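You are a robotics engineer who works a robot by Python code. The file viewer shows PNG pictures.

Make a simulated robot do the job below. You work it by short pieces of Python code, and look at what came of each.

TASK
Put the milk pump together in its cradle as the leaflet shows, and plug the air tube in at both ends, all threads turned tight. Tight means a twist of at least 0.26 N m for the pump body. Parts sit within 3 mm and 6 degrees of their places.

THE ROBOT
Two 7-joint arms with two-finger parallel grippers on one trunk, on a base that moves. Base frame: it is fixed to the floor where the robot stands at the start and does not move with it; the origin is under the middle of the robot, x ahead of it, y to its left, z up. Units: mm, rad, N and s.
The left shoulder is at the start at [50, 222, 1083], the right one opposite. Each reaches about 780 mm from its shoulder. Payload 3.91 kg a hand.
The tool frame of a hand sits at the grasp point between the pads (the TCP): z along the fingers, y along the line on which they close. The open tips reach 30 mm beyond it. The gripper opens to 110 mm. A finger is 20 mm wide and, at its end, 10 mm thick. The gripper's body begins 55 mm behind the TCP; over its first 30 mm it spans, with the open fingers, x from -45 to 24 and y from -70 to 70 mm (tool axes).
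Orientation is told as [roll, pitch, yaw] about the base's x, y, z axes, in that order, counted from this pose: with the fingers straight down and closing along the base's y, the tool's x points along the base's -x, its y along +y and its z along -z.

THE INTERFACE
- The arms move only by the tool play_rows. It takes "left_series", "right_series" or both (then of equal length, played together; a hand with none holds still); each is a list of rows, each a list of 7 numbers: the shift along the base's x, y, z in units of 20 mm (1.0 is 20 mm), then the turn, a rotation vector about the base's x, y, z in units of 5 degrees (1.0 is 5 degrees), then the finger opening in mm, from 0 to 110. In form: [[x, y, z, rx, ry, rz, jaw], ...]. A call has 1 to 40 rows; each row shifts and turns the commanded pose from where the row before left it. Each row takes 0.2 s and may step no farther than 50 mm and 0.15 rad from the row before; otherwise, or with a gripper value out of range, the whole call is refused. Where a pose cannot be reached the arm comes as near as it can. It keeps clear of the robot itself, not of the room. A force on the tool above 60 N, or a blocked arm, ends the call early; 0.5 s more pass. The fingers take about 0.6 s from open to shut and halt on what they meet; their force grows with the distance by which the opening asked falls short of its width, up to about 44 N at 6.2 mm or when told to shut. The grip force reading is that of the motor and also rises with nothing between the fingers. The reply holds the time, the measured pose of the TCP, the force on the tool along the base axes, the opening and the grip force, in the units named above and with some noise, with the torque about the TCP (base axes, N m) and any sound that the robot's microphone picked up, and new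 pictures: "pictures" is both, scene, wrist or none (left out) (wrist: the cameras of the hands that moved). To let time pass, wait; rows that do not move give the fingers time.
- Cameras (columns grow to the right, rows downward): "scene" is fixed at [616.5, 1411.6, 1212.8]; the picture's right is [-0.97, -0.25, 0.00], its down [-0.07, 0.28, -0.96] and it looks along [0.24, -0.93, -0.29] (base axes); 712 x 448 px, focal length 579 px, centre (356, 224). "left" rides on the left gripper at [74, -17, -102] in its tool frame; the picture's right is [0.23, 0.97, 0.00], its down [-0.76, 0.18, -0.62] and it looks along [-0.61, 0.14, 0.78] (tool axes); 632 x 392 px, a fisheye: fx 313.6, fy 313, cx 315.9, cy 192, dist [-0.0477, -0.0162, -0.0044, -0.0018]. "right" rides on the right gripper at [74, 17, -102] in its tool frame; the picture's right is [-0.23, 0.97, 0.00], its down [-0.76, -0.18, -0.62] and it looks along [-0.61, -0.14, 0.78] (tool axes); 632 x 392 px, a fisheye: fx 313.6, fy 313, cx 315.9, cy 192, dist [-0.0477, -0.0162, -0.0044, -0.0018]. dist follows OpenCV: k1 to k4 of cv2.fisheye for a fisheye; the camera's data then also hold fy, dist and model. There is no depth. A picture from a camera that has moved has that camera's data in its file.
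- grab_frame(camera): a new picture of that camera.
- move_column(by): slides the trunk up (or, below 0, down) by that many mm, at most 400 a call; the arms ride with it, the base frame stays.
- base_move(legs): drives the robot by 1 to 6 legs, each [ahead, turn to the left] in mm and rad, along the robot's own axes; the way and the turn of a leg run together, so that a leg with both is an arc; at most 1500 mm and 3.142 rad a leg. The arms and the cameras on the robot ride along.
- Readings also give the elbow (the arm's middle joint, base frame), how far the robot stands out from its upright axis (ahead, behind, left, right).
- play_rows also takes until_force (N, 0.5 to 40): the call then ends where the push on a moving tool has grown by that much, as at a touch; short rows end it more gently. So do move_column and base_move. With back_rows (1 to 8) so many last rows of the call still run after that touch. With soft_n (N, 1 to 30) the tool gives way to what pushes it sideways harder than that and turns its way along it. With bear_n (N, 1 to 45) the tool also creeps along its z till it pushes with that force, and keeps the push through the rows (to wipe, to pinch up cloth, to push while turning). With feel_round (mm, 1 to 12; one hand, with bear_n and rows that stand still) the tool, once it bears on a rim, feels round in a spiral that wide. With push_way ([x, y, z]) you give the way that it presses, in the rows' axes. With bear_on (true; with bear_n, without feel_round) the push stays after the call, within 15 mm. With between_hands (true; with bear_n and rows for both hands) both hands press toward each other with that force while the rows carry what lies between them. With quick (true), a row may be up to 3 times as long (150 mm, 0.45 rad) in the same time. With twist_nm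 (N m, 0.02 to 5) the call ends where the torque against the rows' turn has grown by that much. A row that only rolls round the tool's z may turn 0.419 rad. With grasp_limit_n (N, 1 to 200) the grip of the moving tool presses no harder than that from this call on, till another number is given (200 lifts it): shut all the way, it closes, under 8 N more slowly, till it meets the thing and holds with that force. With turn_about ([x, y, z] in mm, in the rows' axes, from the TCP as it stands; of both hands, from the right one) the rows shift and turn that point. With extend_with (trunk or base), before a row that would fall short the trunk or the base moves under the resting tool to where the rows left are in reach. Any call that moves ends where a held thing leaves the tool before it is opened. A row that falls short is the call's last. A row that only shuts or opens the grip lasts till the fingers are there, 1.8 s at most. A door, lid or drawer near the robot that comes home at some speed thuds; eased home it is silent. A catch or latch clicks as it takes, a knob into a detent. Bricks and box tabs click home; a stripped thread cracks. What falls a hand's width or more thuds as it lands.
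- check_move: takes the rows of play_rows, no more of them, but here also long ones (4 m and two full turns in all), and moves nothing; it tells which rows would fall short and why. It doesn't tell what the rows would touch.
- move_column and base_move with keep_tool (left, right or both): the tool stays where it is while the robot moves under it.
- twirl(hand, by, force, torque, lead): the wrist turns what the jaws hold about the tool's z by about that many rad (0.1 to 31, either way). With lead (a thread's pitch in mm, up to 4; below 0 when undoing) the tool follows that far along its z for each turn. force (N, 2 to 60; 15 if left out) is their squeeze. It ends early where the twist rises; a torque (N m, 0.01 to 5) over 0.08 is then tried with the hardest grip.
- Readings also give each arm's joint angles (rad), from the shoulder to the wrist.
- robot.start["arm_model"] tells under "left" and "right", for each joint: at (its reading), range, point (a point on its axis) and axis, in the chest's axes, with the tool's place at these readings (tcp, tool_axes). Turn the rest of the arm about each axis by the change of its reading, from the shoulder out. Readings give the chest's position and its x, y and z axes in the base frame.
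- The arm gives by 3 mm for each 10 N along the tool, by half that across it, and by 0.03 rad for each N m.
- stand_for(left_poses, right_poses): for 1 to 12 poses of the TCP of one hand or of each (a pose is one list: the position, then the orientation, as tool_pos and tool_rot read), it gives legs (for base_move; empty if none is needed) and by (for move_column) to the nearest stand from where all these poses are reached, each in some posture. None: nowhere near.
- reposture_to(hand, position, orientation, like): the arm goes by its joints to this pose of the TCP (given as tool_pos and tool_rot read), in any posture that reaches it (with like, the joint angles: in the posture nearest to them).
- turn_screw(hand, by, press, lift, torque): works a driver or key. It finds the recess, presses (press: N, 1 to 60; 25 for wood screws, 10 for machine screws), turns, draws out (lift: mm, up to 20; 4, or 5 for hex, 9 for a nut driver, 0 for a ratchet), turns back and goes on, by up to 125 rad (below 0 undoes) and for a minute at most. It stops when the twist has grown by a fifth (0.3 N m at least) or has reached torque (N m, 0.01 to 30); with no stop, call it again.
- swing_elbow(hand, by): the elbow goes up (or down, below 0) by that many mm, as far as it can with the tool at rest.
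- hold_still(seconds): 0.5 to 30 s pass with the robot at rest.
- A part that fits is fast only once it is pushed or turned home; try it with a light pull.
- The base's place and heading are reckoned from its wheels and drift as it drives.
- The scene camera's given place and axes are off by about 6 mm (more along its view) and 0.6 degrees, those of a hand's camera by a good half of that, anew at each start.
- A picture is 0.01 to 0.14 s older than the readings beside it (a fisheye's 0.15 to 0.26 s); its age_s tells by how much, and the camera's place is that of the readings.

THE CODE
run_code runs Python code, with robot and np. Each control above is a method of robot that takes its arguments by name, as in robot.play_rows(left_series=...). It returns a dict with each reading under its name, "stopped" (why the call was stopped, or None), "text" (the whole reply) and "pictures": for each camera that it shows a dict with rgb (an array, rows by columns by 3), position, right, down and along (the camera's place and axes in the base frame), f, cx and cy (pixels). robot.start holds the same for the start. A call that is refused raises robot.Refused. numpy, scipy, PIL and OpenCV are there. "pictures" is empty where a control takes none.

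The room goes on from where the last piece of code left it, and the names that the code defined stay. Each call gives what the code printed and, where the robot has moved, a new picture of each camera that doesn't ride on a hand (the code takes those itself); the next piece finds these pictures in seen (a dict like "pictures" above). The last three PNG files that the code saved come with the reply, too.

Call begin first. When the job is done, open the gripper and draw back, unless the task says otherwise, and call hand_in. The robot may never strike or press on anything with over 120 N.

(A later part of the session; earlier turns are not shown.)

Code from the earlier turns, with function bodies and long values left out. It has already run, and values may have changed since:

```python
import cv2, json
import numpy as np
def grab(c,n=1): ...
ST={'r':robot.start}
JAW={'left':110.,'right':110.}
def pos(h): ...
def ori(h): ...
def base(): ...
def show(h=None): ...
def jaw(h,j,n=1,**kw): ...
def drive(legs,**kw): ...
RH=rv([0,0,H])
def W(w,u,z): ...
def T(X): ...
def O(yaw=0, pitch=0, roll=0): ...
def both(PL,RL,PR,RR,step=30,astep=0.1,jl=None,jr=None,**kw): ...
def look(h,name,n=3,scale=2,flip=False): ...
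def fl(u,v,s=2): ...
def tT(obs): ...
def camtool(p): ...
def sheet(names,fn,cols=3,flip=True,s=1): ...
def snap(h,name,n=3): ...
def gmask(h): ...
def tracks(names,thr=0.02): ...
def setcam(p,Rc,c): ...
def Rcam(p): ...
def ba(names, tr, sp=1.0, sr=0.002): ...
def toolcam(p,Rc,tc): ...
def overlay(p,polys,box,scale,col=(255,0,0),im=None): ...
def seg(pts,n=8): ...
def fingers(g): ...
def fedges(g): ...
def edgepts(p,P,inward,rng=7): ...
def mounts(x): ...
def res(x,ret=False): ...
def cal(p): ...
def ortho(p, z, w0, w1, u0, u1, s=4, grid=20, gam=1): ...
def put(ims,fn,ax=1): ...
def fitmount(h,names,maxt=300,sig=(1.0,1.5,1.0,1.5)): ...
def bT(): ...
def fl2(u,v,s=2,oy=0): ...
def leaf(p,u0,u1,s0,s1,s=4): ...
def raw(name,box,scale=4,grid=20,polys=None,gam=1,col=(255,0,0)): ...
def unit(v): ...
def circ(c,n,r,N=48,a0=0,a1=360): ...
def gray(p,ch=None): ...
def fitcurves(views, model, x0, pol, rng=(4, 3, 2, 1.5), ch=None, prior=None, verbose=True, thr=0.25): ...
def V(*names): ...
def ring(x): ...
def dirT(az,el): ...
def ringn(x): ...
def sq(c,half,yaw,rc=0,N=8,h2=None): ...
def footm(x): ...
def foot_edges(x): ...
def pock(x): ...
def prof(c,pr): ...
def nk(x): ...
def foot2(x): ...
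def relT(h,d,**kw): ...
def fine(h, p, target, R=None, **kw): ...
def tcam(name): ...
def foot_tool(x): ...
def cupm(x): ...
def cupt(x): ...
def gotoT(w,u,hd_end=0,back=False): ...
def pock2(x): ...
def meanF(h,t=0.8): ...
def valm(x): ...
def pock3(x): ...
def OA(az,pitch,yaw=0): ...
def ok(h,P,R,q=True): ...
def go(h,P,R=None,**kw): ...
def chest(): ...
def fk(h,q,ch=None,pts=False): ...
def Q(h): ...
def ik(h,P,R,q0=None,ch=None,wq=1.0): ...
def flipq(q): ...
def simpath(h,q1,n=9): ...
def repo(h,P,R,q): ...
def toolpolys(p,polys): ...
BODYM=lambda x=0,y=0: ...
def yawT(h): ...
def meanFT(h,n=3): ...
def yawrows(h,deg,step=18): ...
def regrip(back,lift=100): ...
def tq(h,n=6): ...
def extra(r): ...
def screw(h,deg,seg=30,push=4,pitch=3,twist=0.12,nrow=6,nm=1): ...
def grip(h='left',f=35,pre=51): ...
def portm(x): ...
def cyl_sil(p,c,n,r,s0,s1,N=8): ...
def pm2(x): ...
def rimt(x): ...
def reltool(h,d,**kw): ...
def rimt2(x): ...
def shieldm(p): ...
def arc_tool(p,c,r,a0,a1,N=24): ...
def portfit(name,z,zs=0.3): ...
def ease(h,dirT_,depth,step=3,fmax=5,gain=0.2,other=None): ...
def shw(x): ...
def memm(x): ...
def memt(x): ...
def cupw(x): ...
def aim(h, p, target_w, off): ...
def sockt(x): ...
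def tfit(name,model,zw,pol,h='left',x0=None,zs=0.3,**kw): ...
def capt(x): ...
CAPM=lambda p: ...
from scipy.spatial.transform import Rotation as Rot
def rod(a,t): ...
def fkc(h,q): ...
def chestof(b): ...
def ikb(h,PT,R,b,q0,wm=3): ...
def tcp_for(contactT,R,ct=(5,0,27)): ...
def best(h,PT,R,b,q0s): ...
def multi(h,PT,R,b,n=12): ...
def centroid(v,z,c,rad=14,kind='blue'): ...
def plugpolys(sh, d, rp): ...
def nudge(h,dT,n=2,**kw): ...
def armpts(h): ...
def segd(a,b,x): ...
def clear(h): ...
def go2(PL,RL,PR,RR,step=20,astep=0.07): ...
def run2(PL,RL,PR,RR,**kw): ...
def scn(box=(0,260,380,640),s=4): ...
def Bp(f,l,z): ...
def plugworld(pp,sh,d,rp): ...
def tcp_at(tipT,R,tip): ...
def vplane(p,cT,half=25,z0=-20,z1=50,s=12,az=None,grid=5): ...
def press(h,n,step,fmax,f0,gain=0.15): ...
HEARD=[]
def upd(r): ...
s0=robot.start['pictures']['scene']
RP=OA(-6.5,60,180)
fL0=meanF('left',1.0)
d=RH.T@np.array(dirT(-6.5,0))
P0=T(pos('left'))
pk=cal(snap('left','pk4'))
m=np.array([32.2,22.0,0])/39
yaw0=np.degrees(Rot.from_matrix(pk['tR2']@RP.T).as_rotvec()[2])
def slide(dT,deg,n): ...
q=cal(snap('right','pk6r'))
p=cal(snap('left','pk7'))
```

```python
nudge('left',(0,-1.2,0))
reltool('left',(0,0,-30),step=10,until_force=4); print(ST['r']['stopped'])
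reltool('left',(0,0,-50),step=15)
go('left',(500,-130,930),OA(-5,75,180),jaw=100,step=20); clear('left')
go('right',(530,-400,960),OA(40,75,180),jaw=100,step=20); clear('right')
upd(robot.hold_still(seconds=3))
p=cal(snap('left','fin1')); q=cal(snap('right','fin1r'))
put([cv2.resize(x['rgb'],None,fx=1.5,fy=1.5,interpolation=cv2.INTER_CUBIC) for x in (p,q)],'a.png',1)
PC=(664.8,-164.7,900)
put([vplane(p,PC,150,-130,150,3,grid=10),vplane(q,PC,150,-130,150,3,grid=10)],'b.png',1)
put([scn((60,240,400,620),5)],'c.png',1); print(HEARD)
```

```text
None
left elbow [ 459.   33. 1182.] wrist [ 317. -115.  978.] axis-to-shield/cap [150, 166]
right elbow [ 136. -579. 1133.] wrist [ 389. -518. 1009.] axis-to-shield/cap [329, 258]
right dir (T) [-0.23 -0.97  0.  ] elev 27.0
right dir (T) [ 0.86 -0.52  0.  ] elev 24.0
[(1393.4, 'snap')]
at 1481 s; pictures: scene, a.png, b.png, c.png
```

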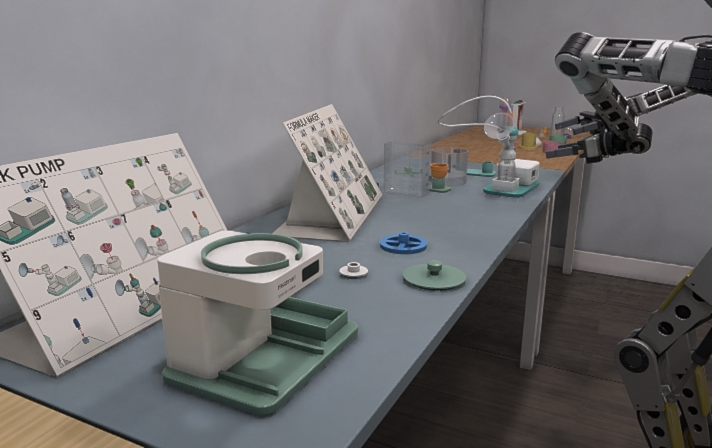

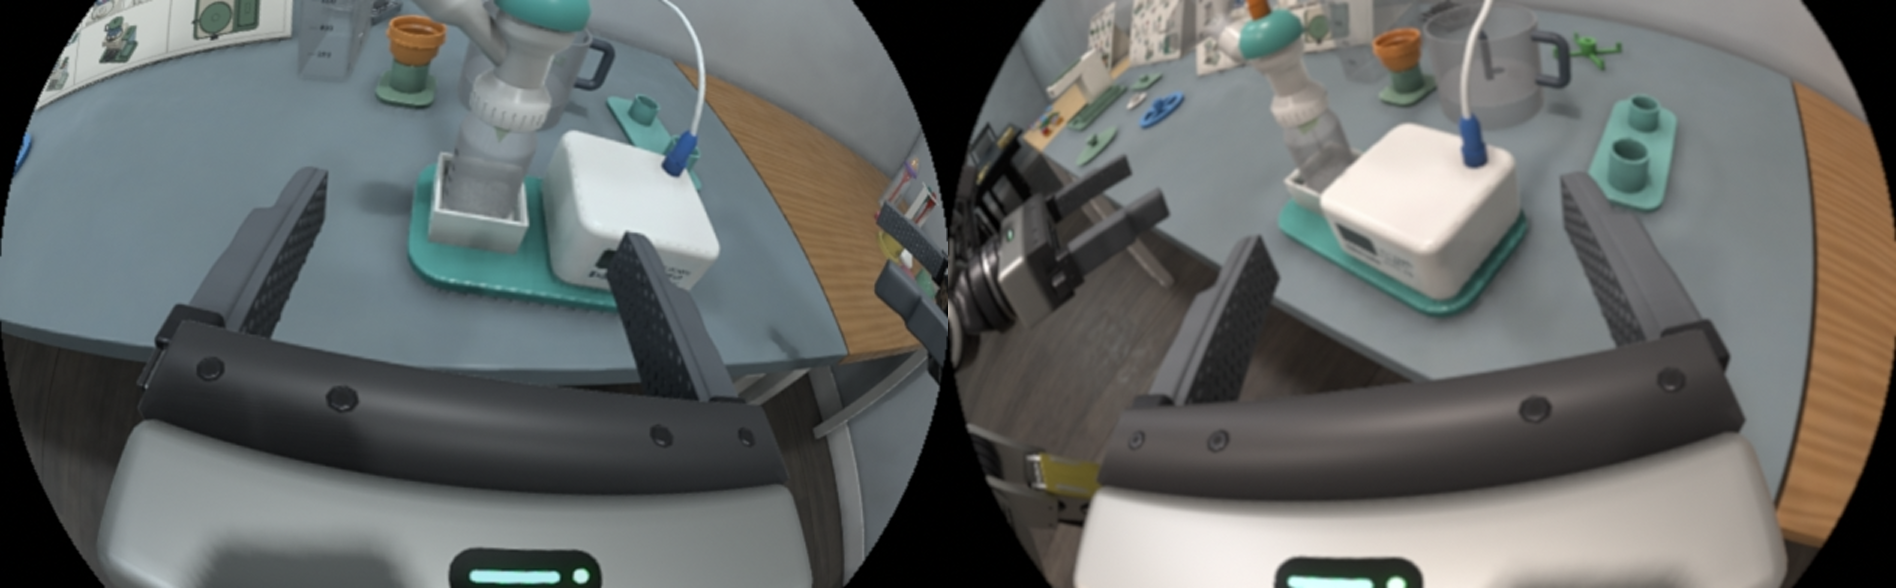

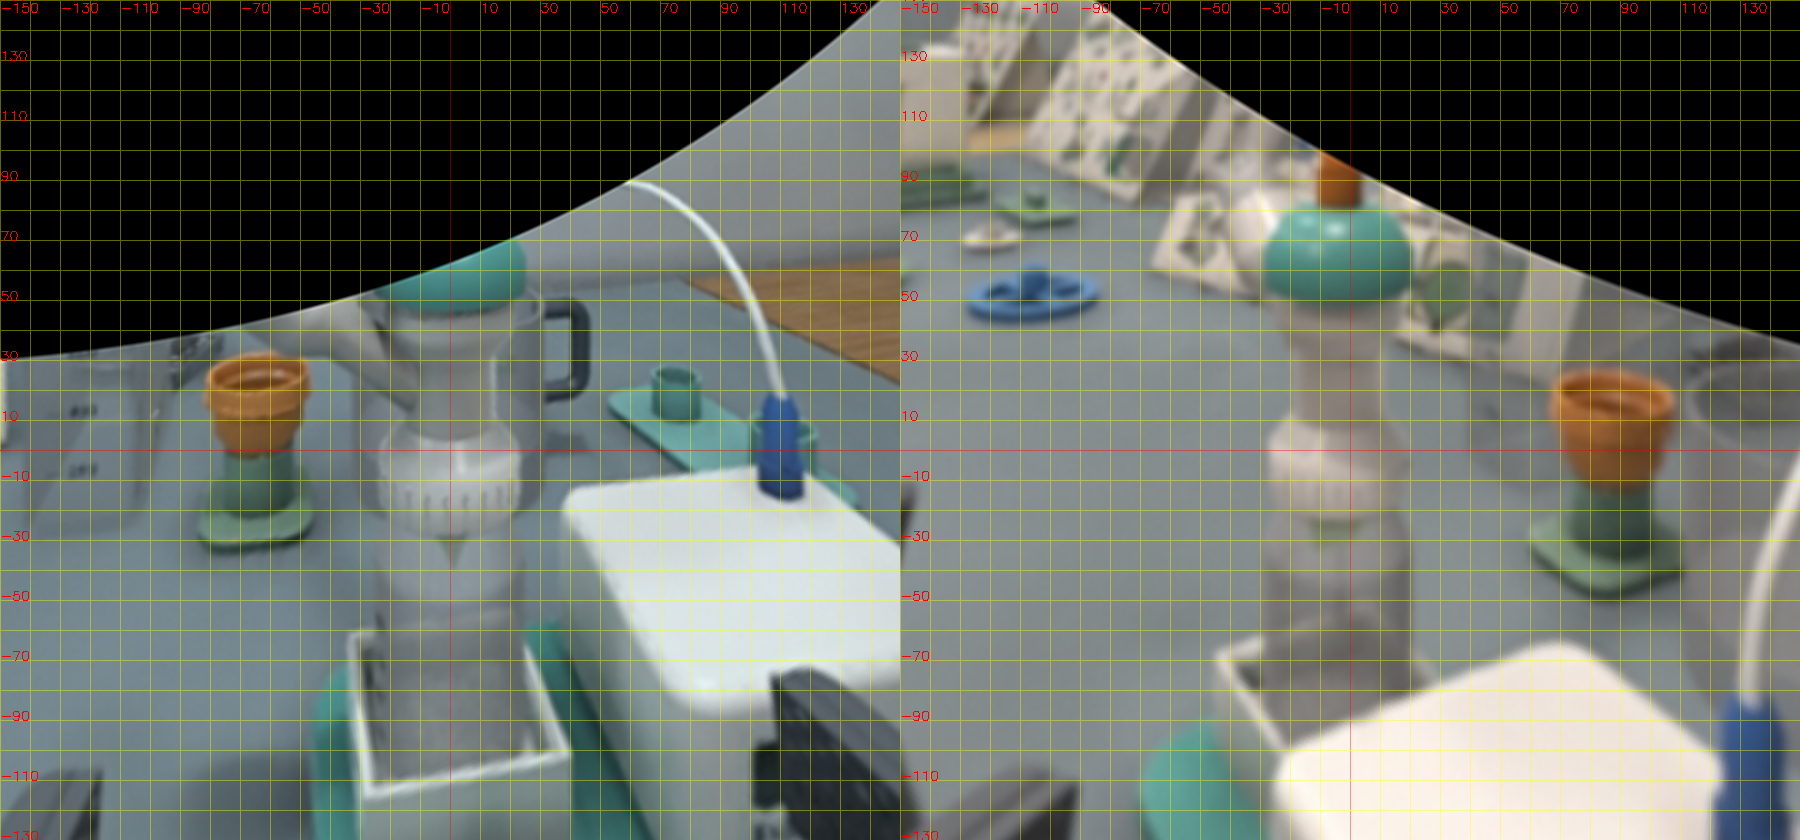

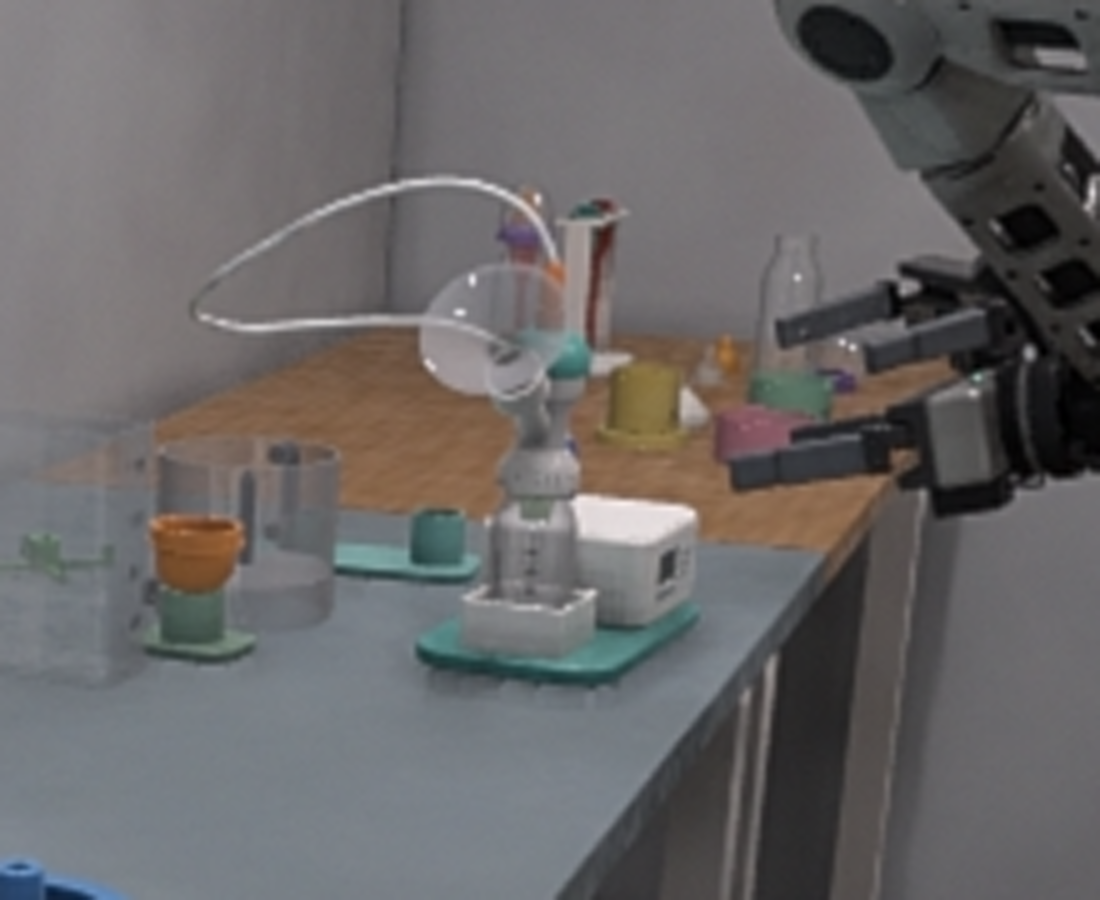

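```python
go('left',(490,-110,1030),OA(-5,72,180),step=20)
go('right',(500,-400,1040),OA(25,72,180),step=20)
p=cal(snap('left','fin2')); q=cal(snap('right','fin2r'))
put([cv2.resize(x['rgb'],None,fx=1.5,fy=1.5,interpolation=cv2.INTER_CUBIC) for x in (p,q)],'a.png',1)
put([vplane(p,(664.8,-164.7,950),140,-70,110,6,az=-2,grid=20)],'b.png',1)
drive([[-120,0]]); upd(robot.hold_still(seconds=3))
s1=grab('scene')
put([cv2.resize(np.array(s['rgb'])[70:430,130:640],None,fx=1.9,fy=1.9,interpolation=cv2.INTER_CUBIC) for s in (s0,s1)],'c.png',1)
show('left'); show('right'); print(HEARD)
```

```text
right dir (T) [-0.03 -1.    0.  ] elev 35.0
drive None [-45.6, -24.2, -0.452]
left pos [347.1, -158.5, 1031.6] rot [0.012, 1.255, 2.85] F [-0.6, 0.0, -0.4] T [0.01, -0.04, -0.01] gap 99.6 gf 0.1 q [2.002, 0.068, -2.154, 2.29, -2.454, 1.836, 2.466] elb [349.2, 36.3, 1270.1]
  stopped: None | base [-46.3, -23.4, -0.457] chest z 1157.4 out [552.0, 293.0, 300.0, 576.0] t 1489.5
right pos [297.3, -441.1, 1039.8] rot [-0.01, 1.257, -2.919] F [0.3, 0.2, 0.1] T [0.01, 0.02, -0.02] gap 100.2 gf 0.1 q [2.08, 1.332, -2.358, 2.093, 0.122, -0.037, -1.721] elb [-148.4, -540.0, 1185.9]
  stopped: None | base [-46.3, -23.4, -0.457] chest z 1157.4 out [552.0, 293.0, 300.0, 576.0] t 1489.5
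[(1393.4, 'snap')]
at 1490 s; pictures: scene, a.png, b.png, c.png
```

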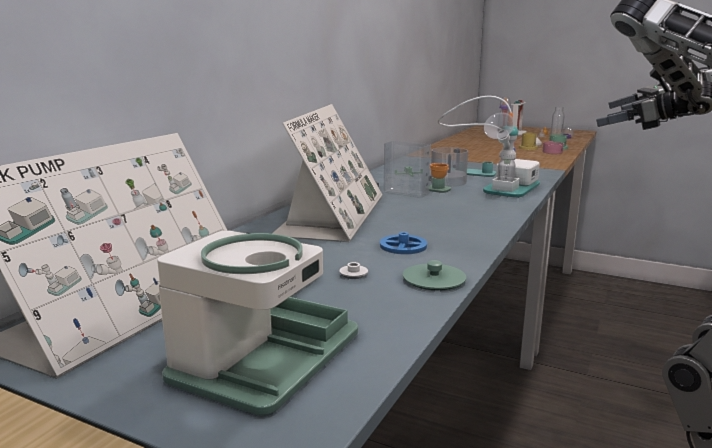

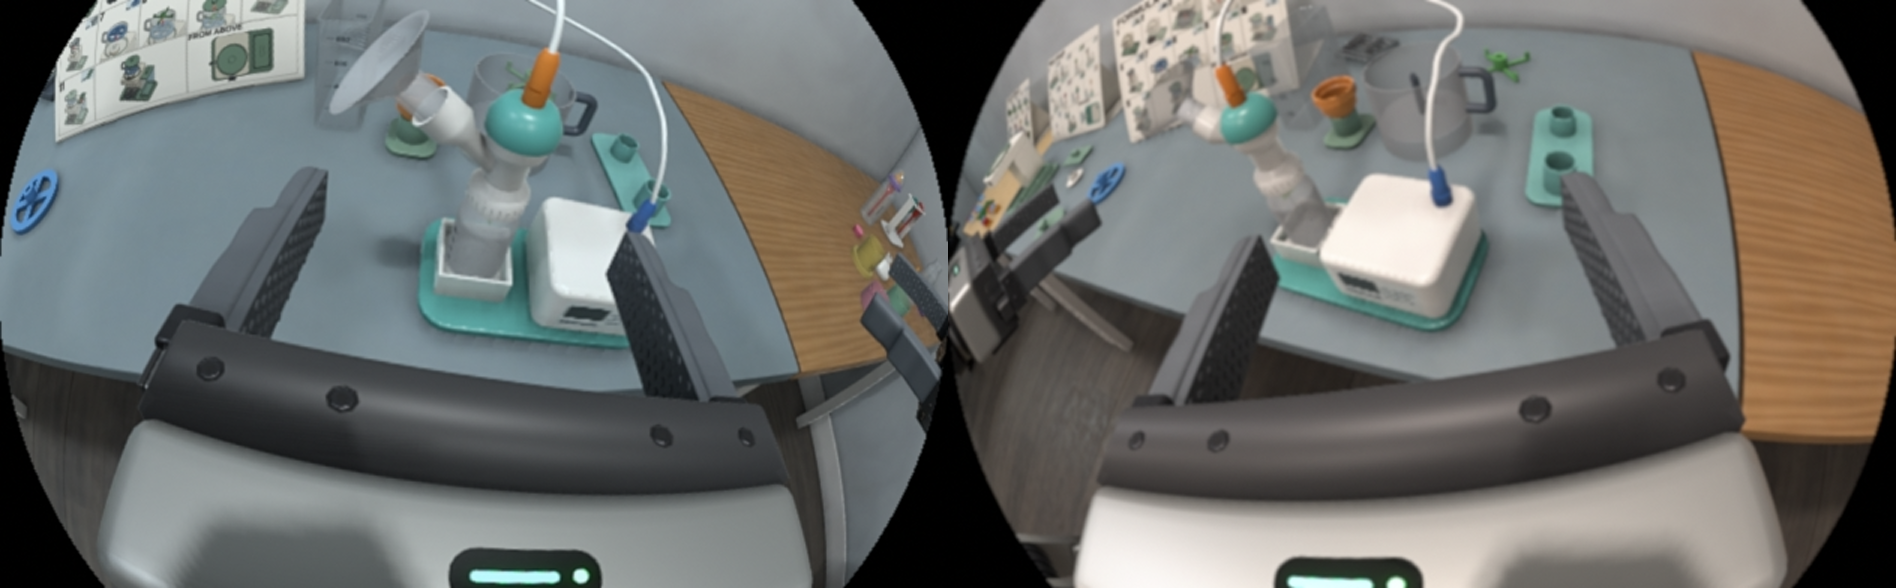

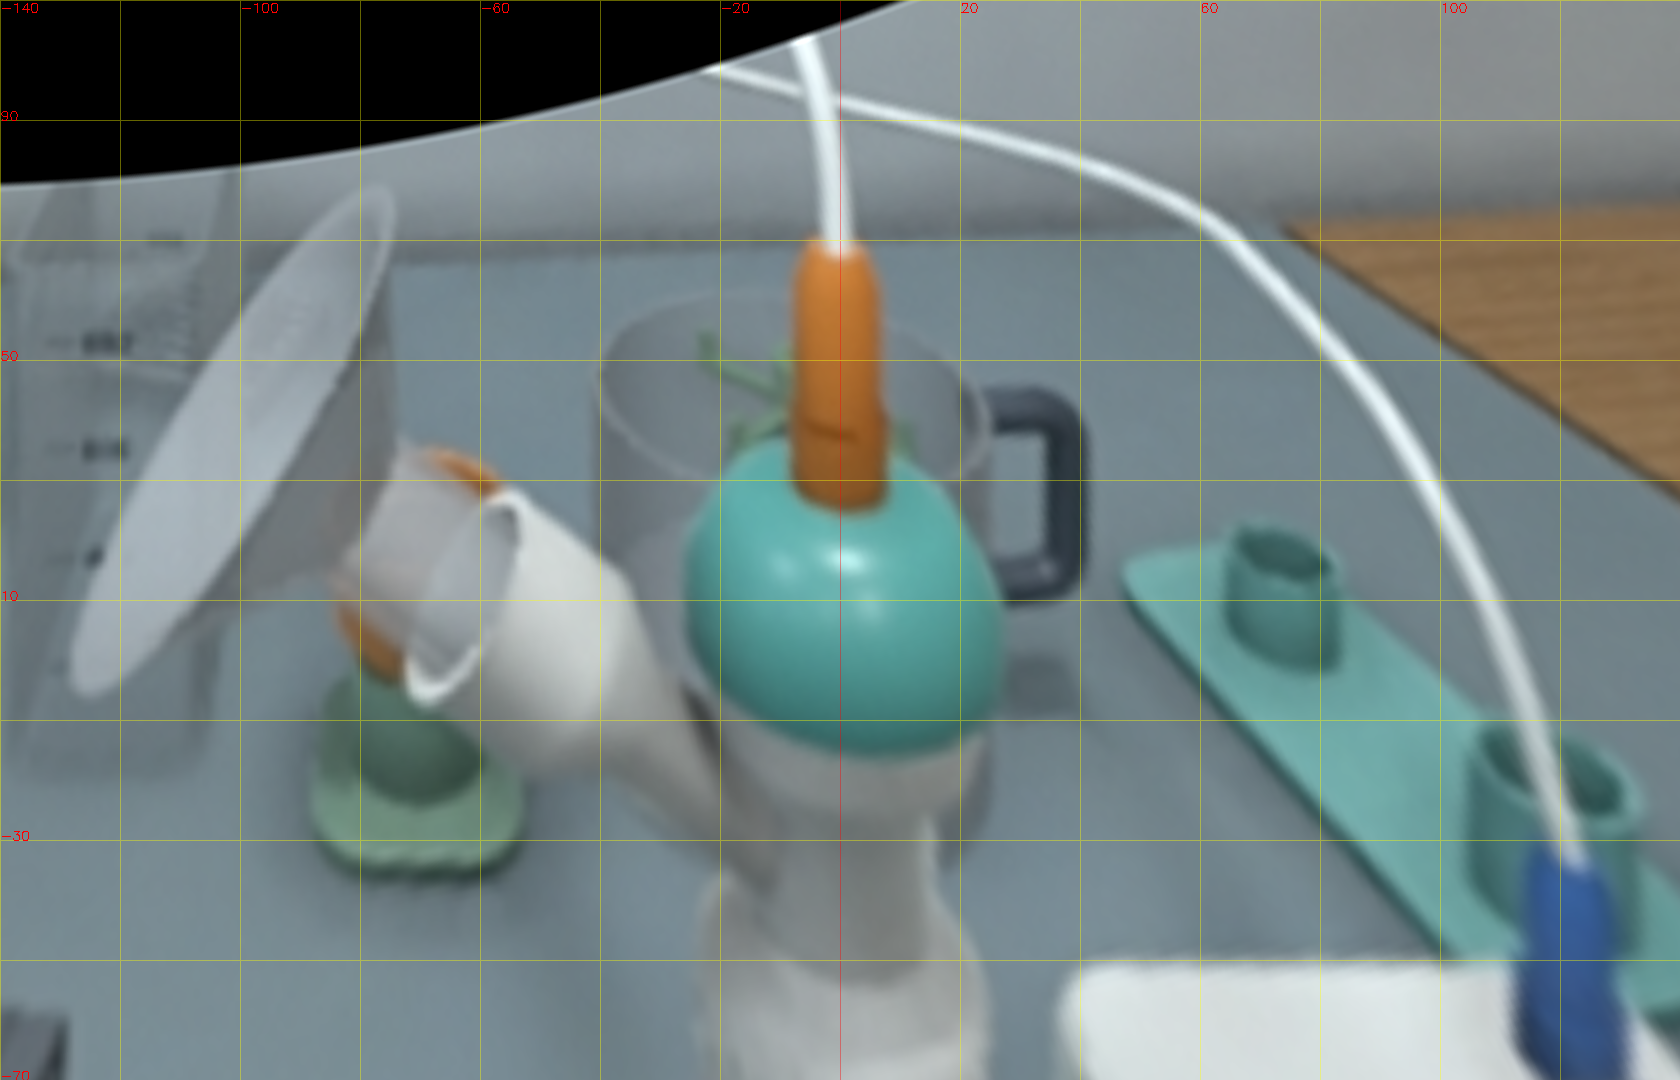

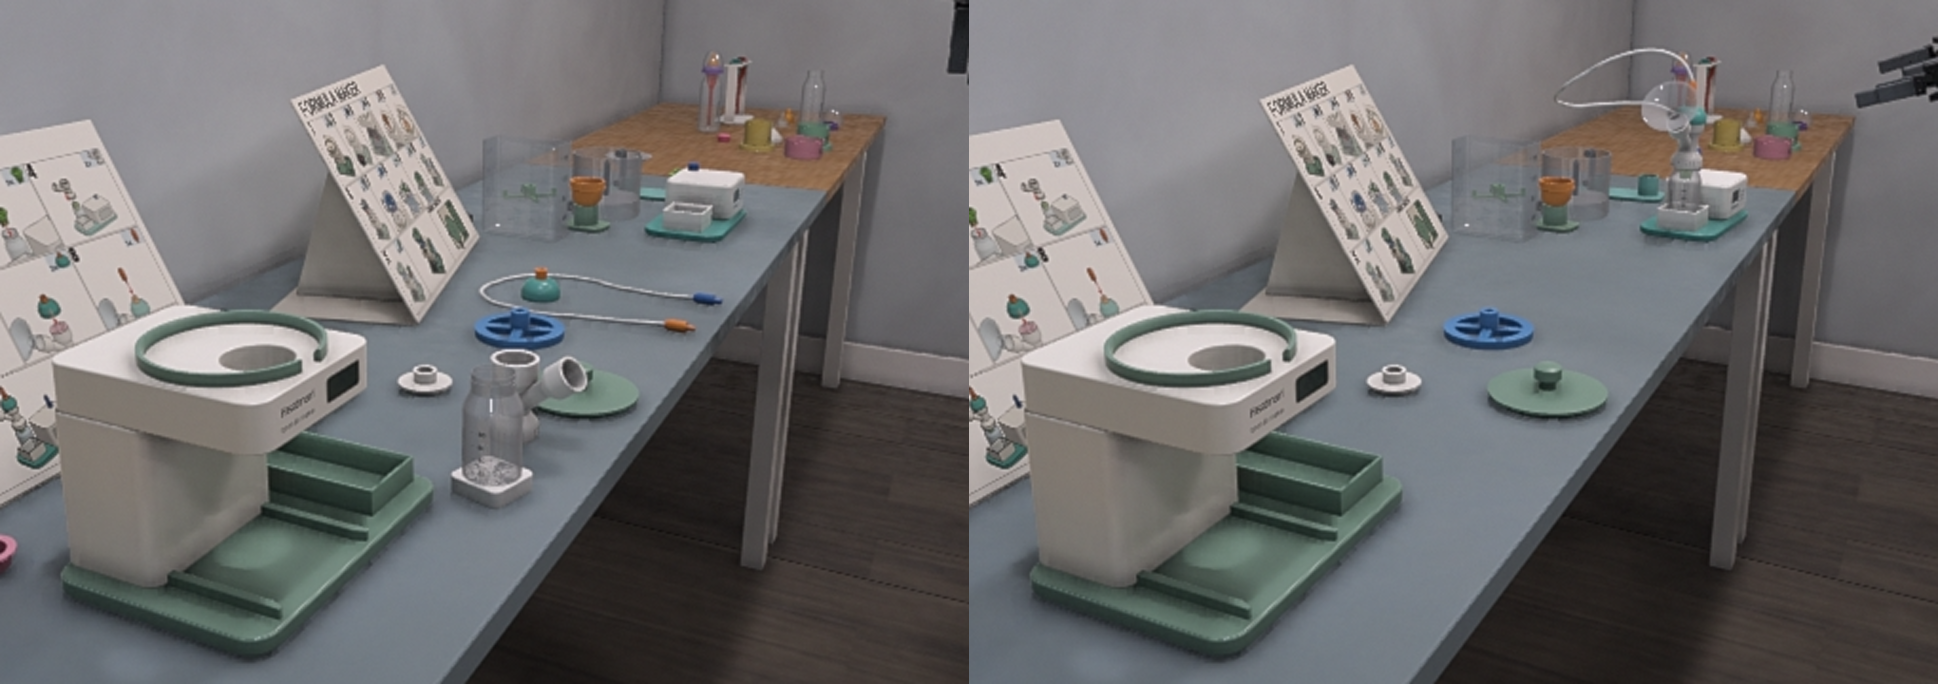

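Request:
hand_in()

```text
Handed in.
```

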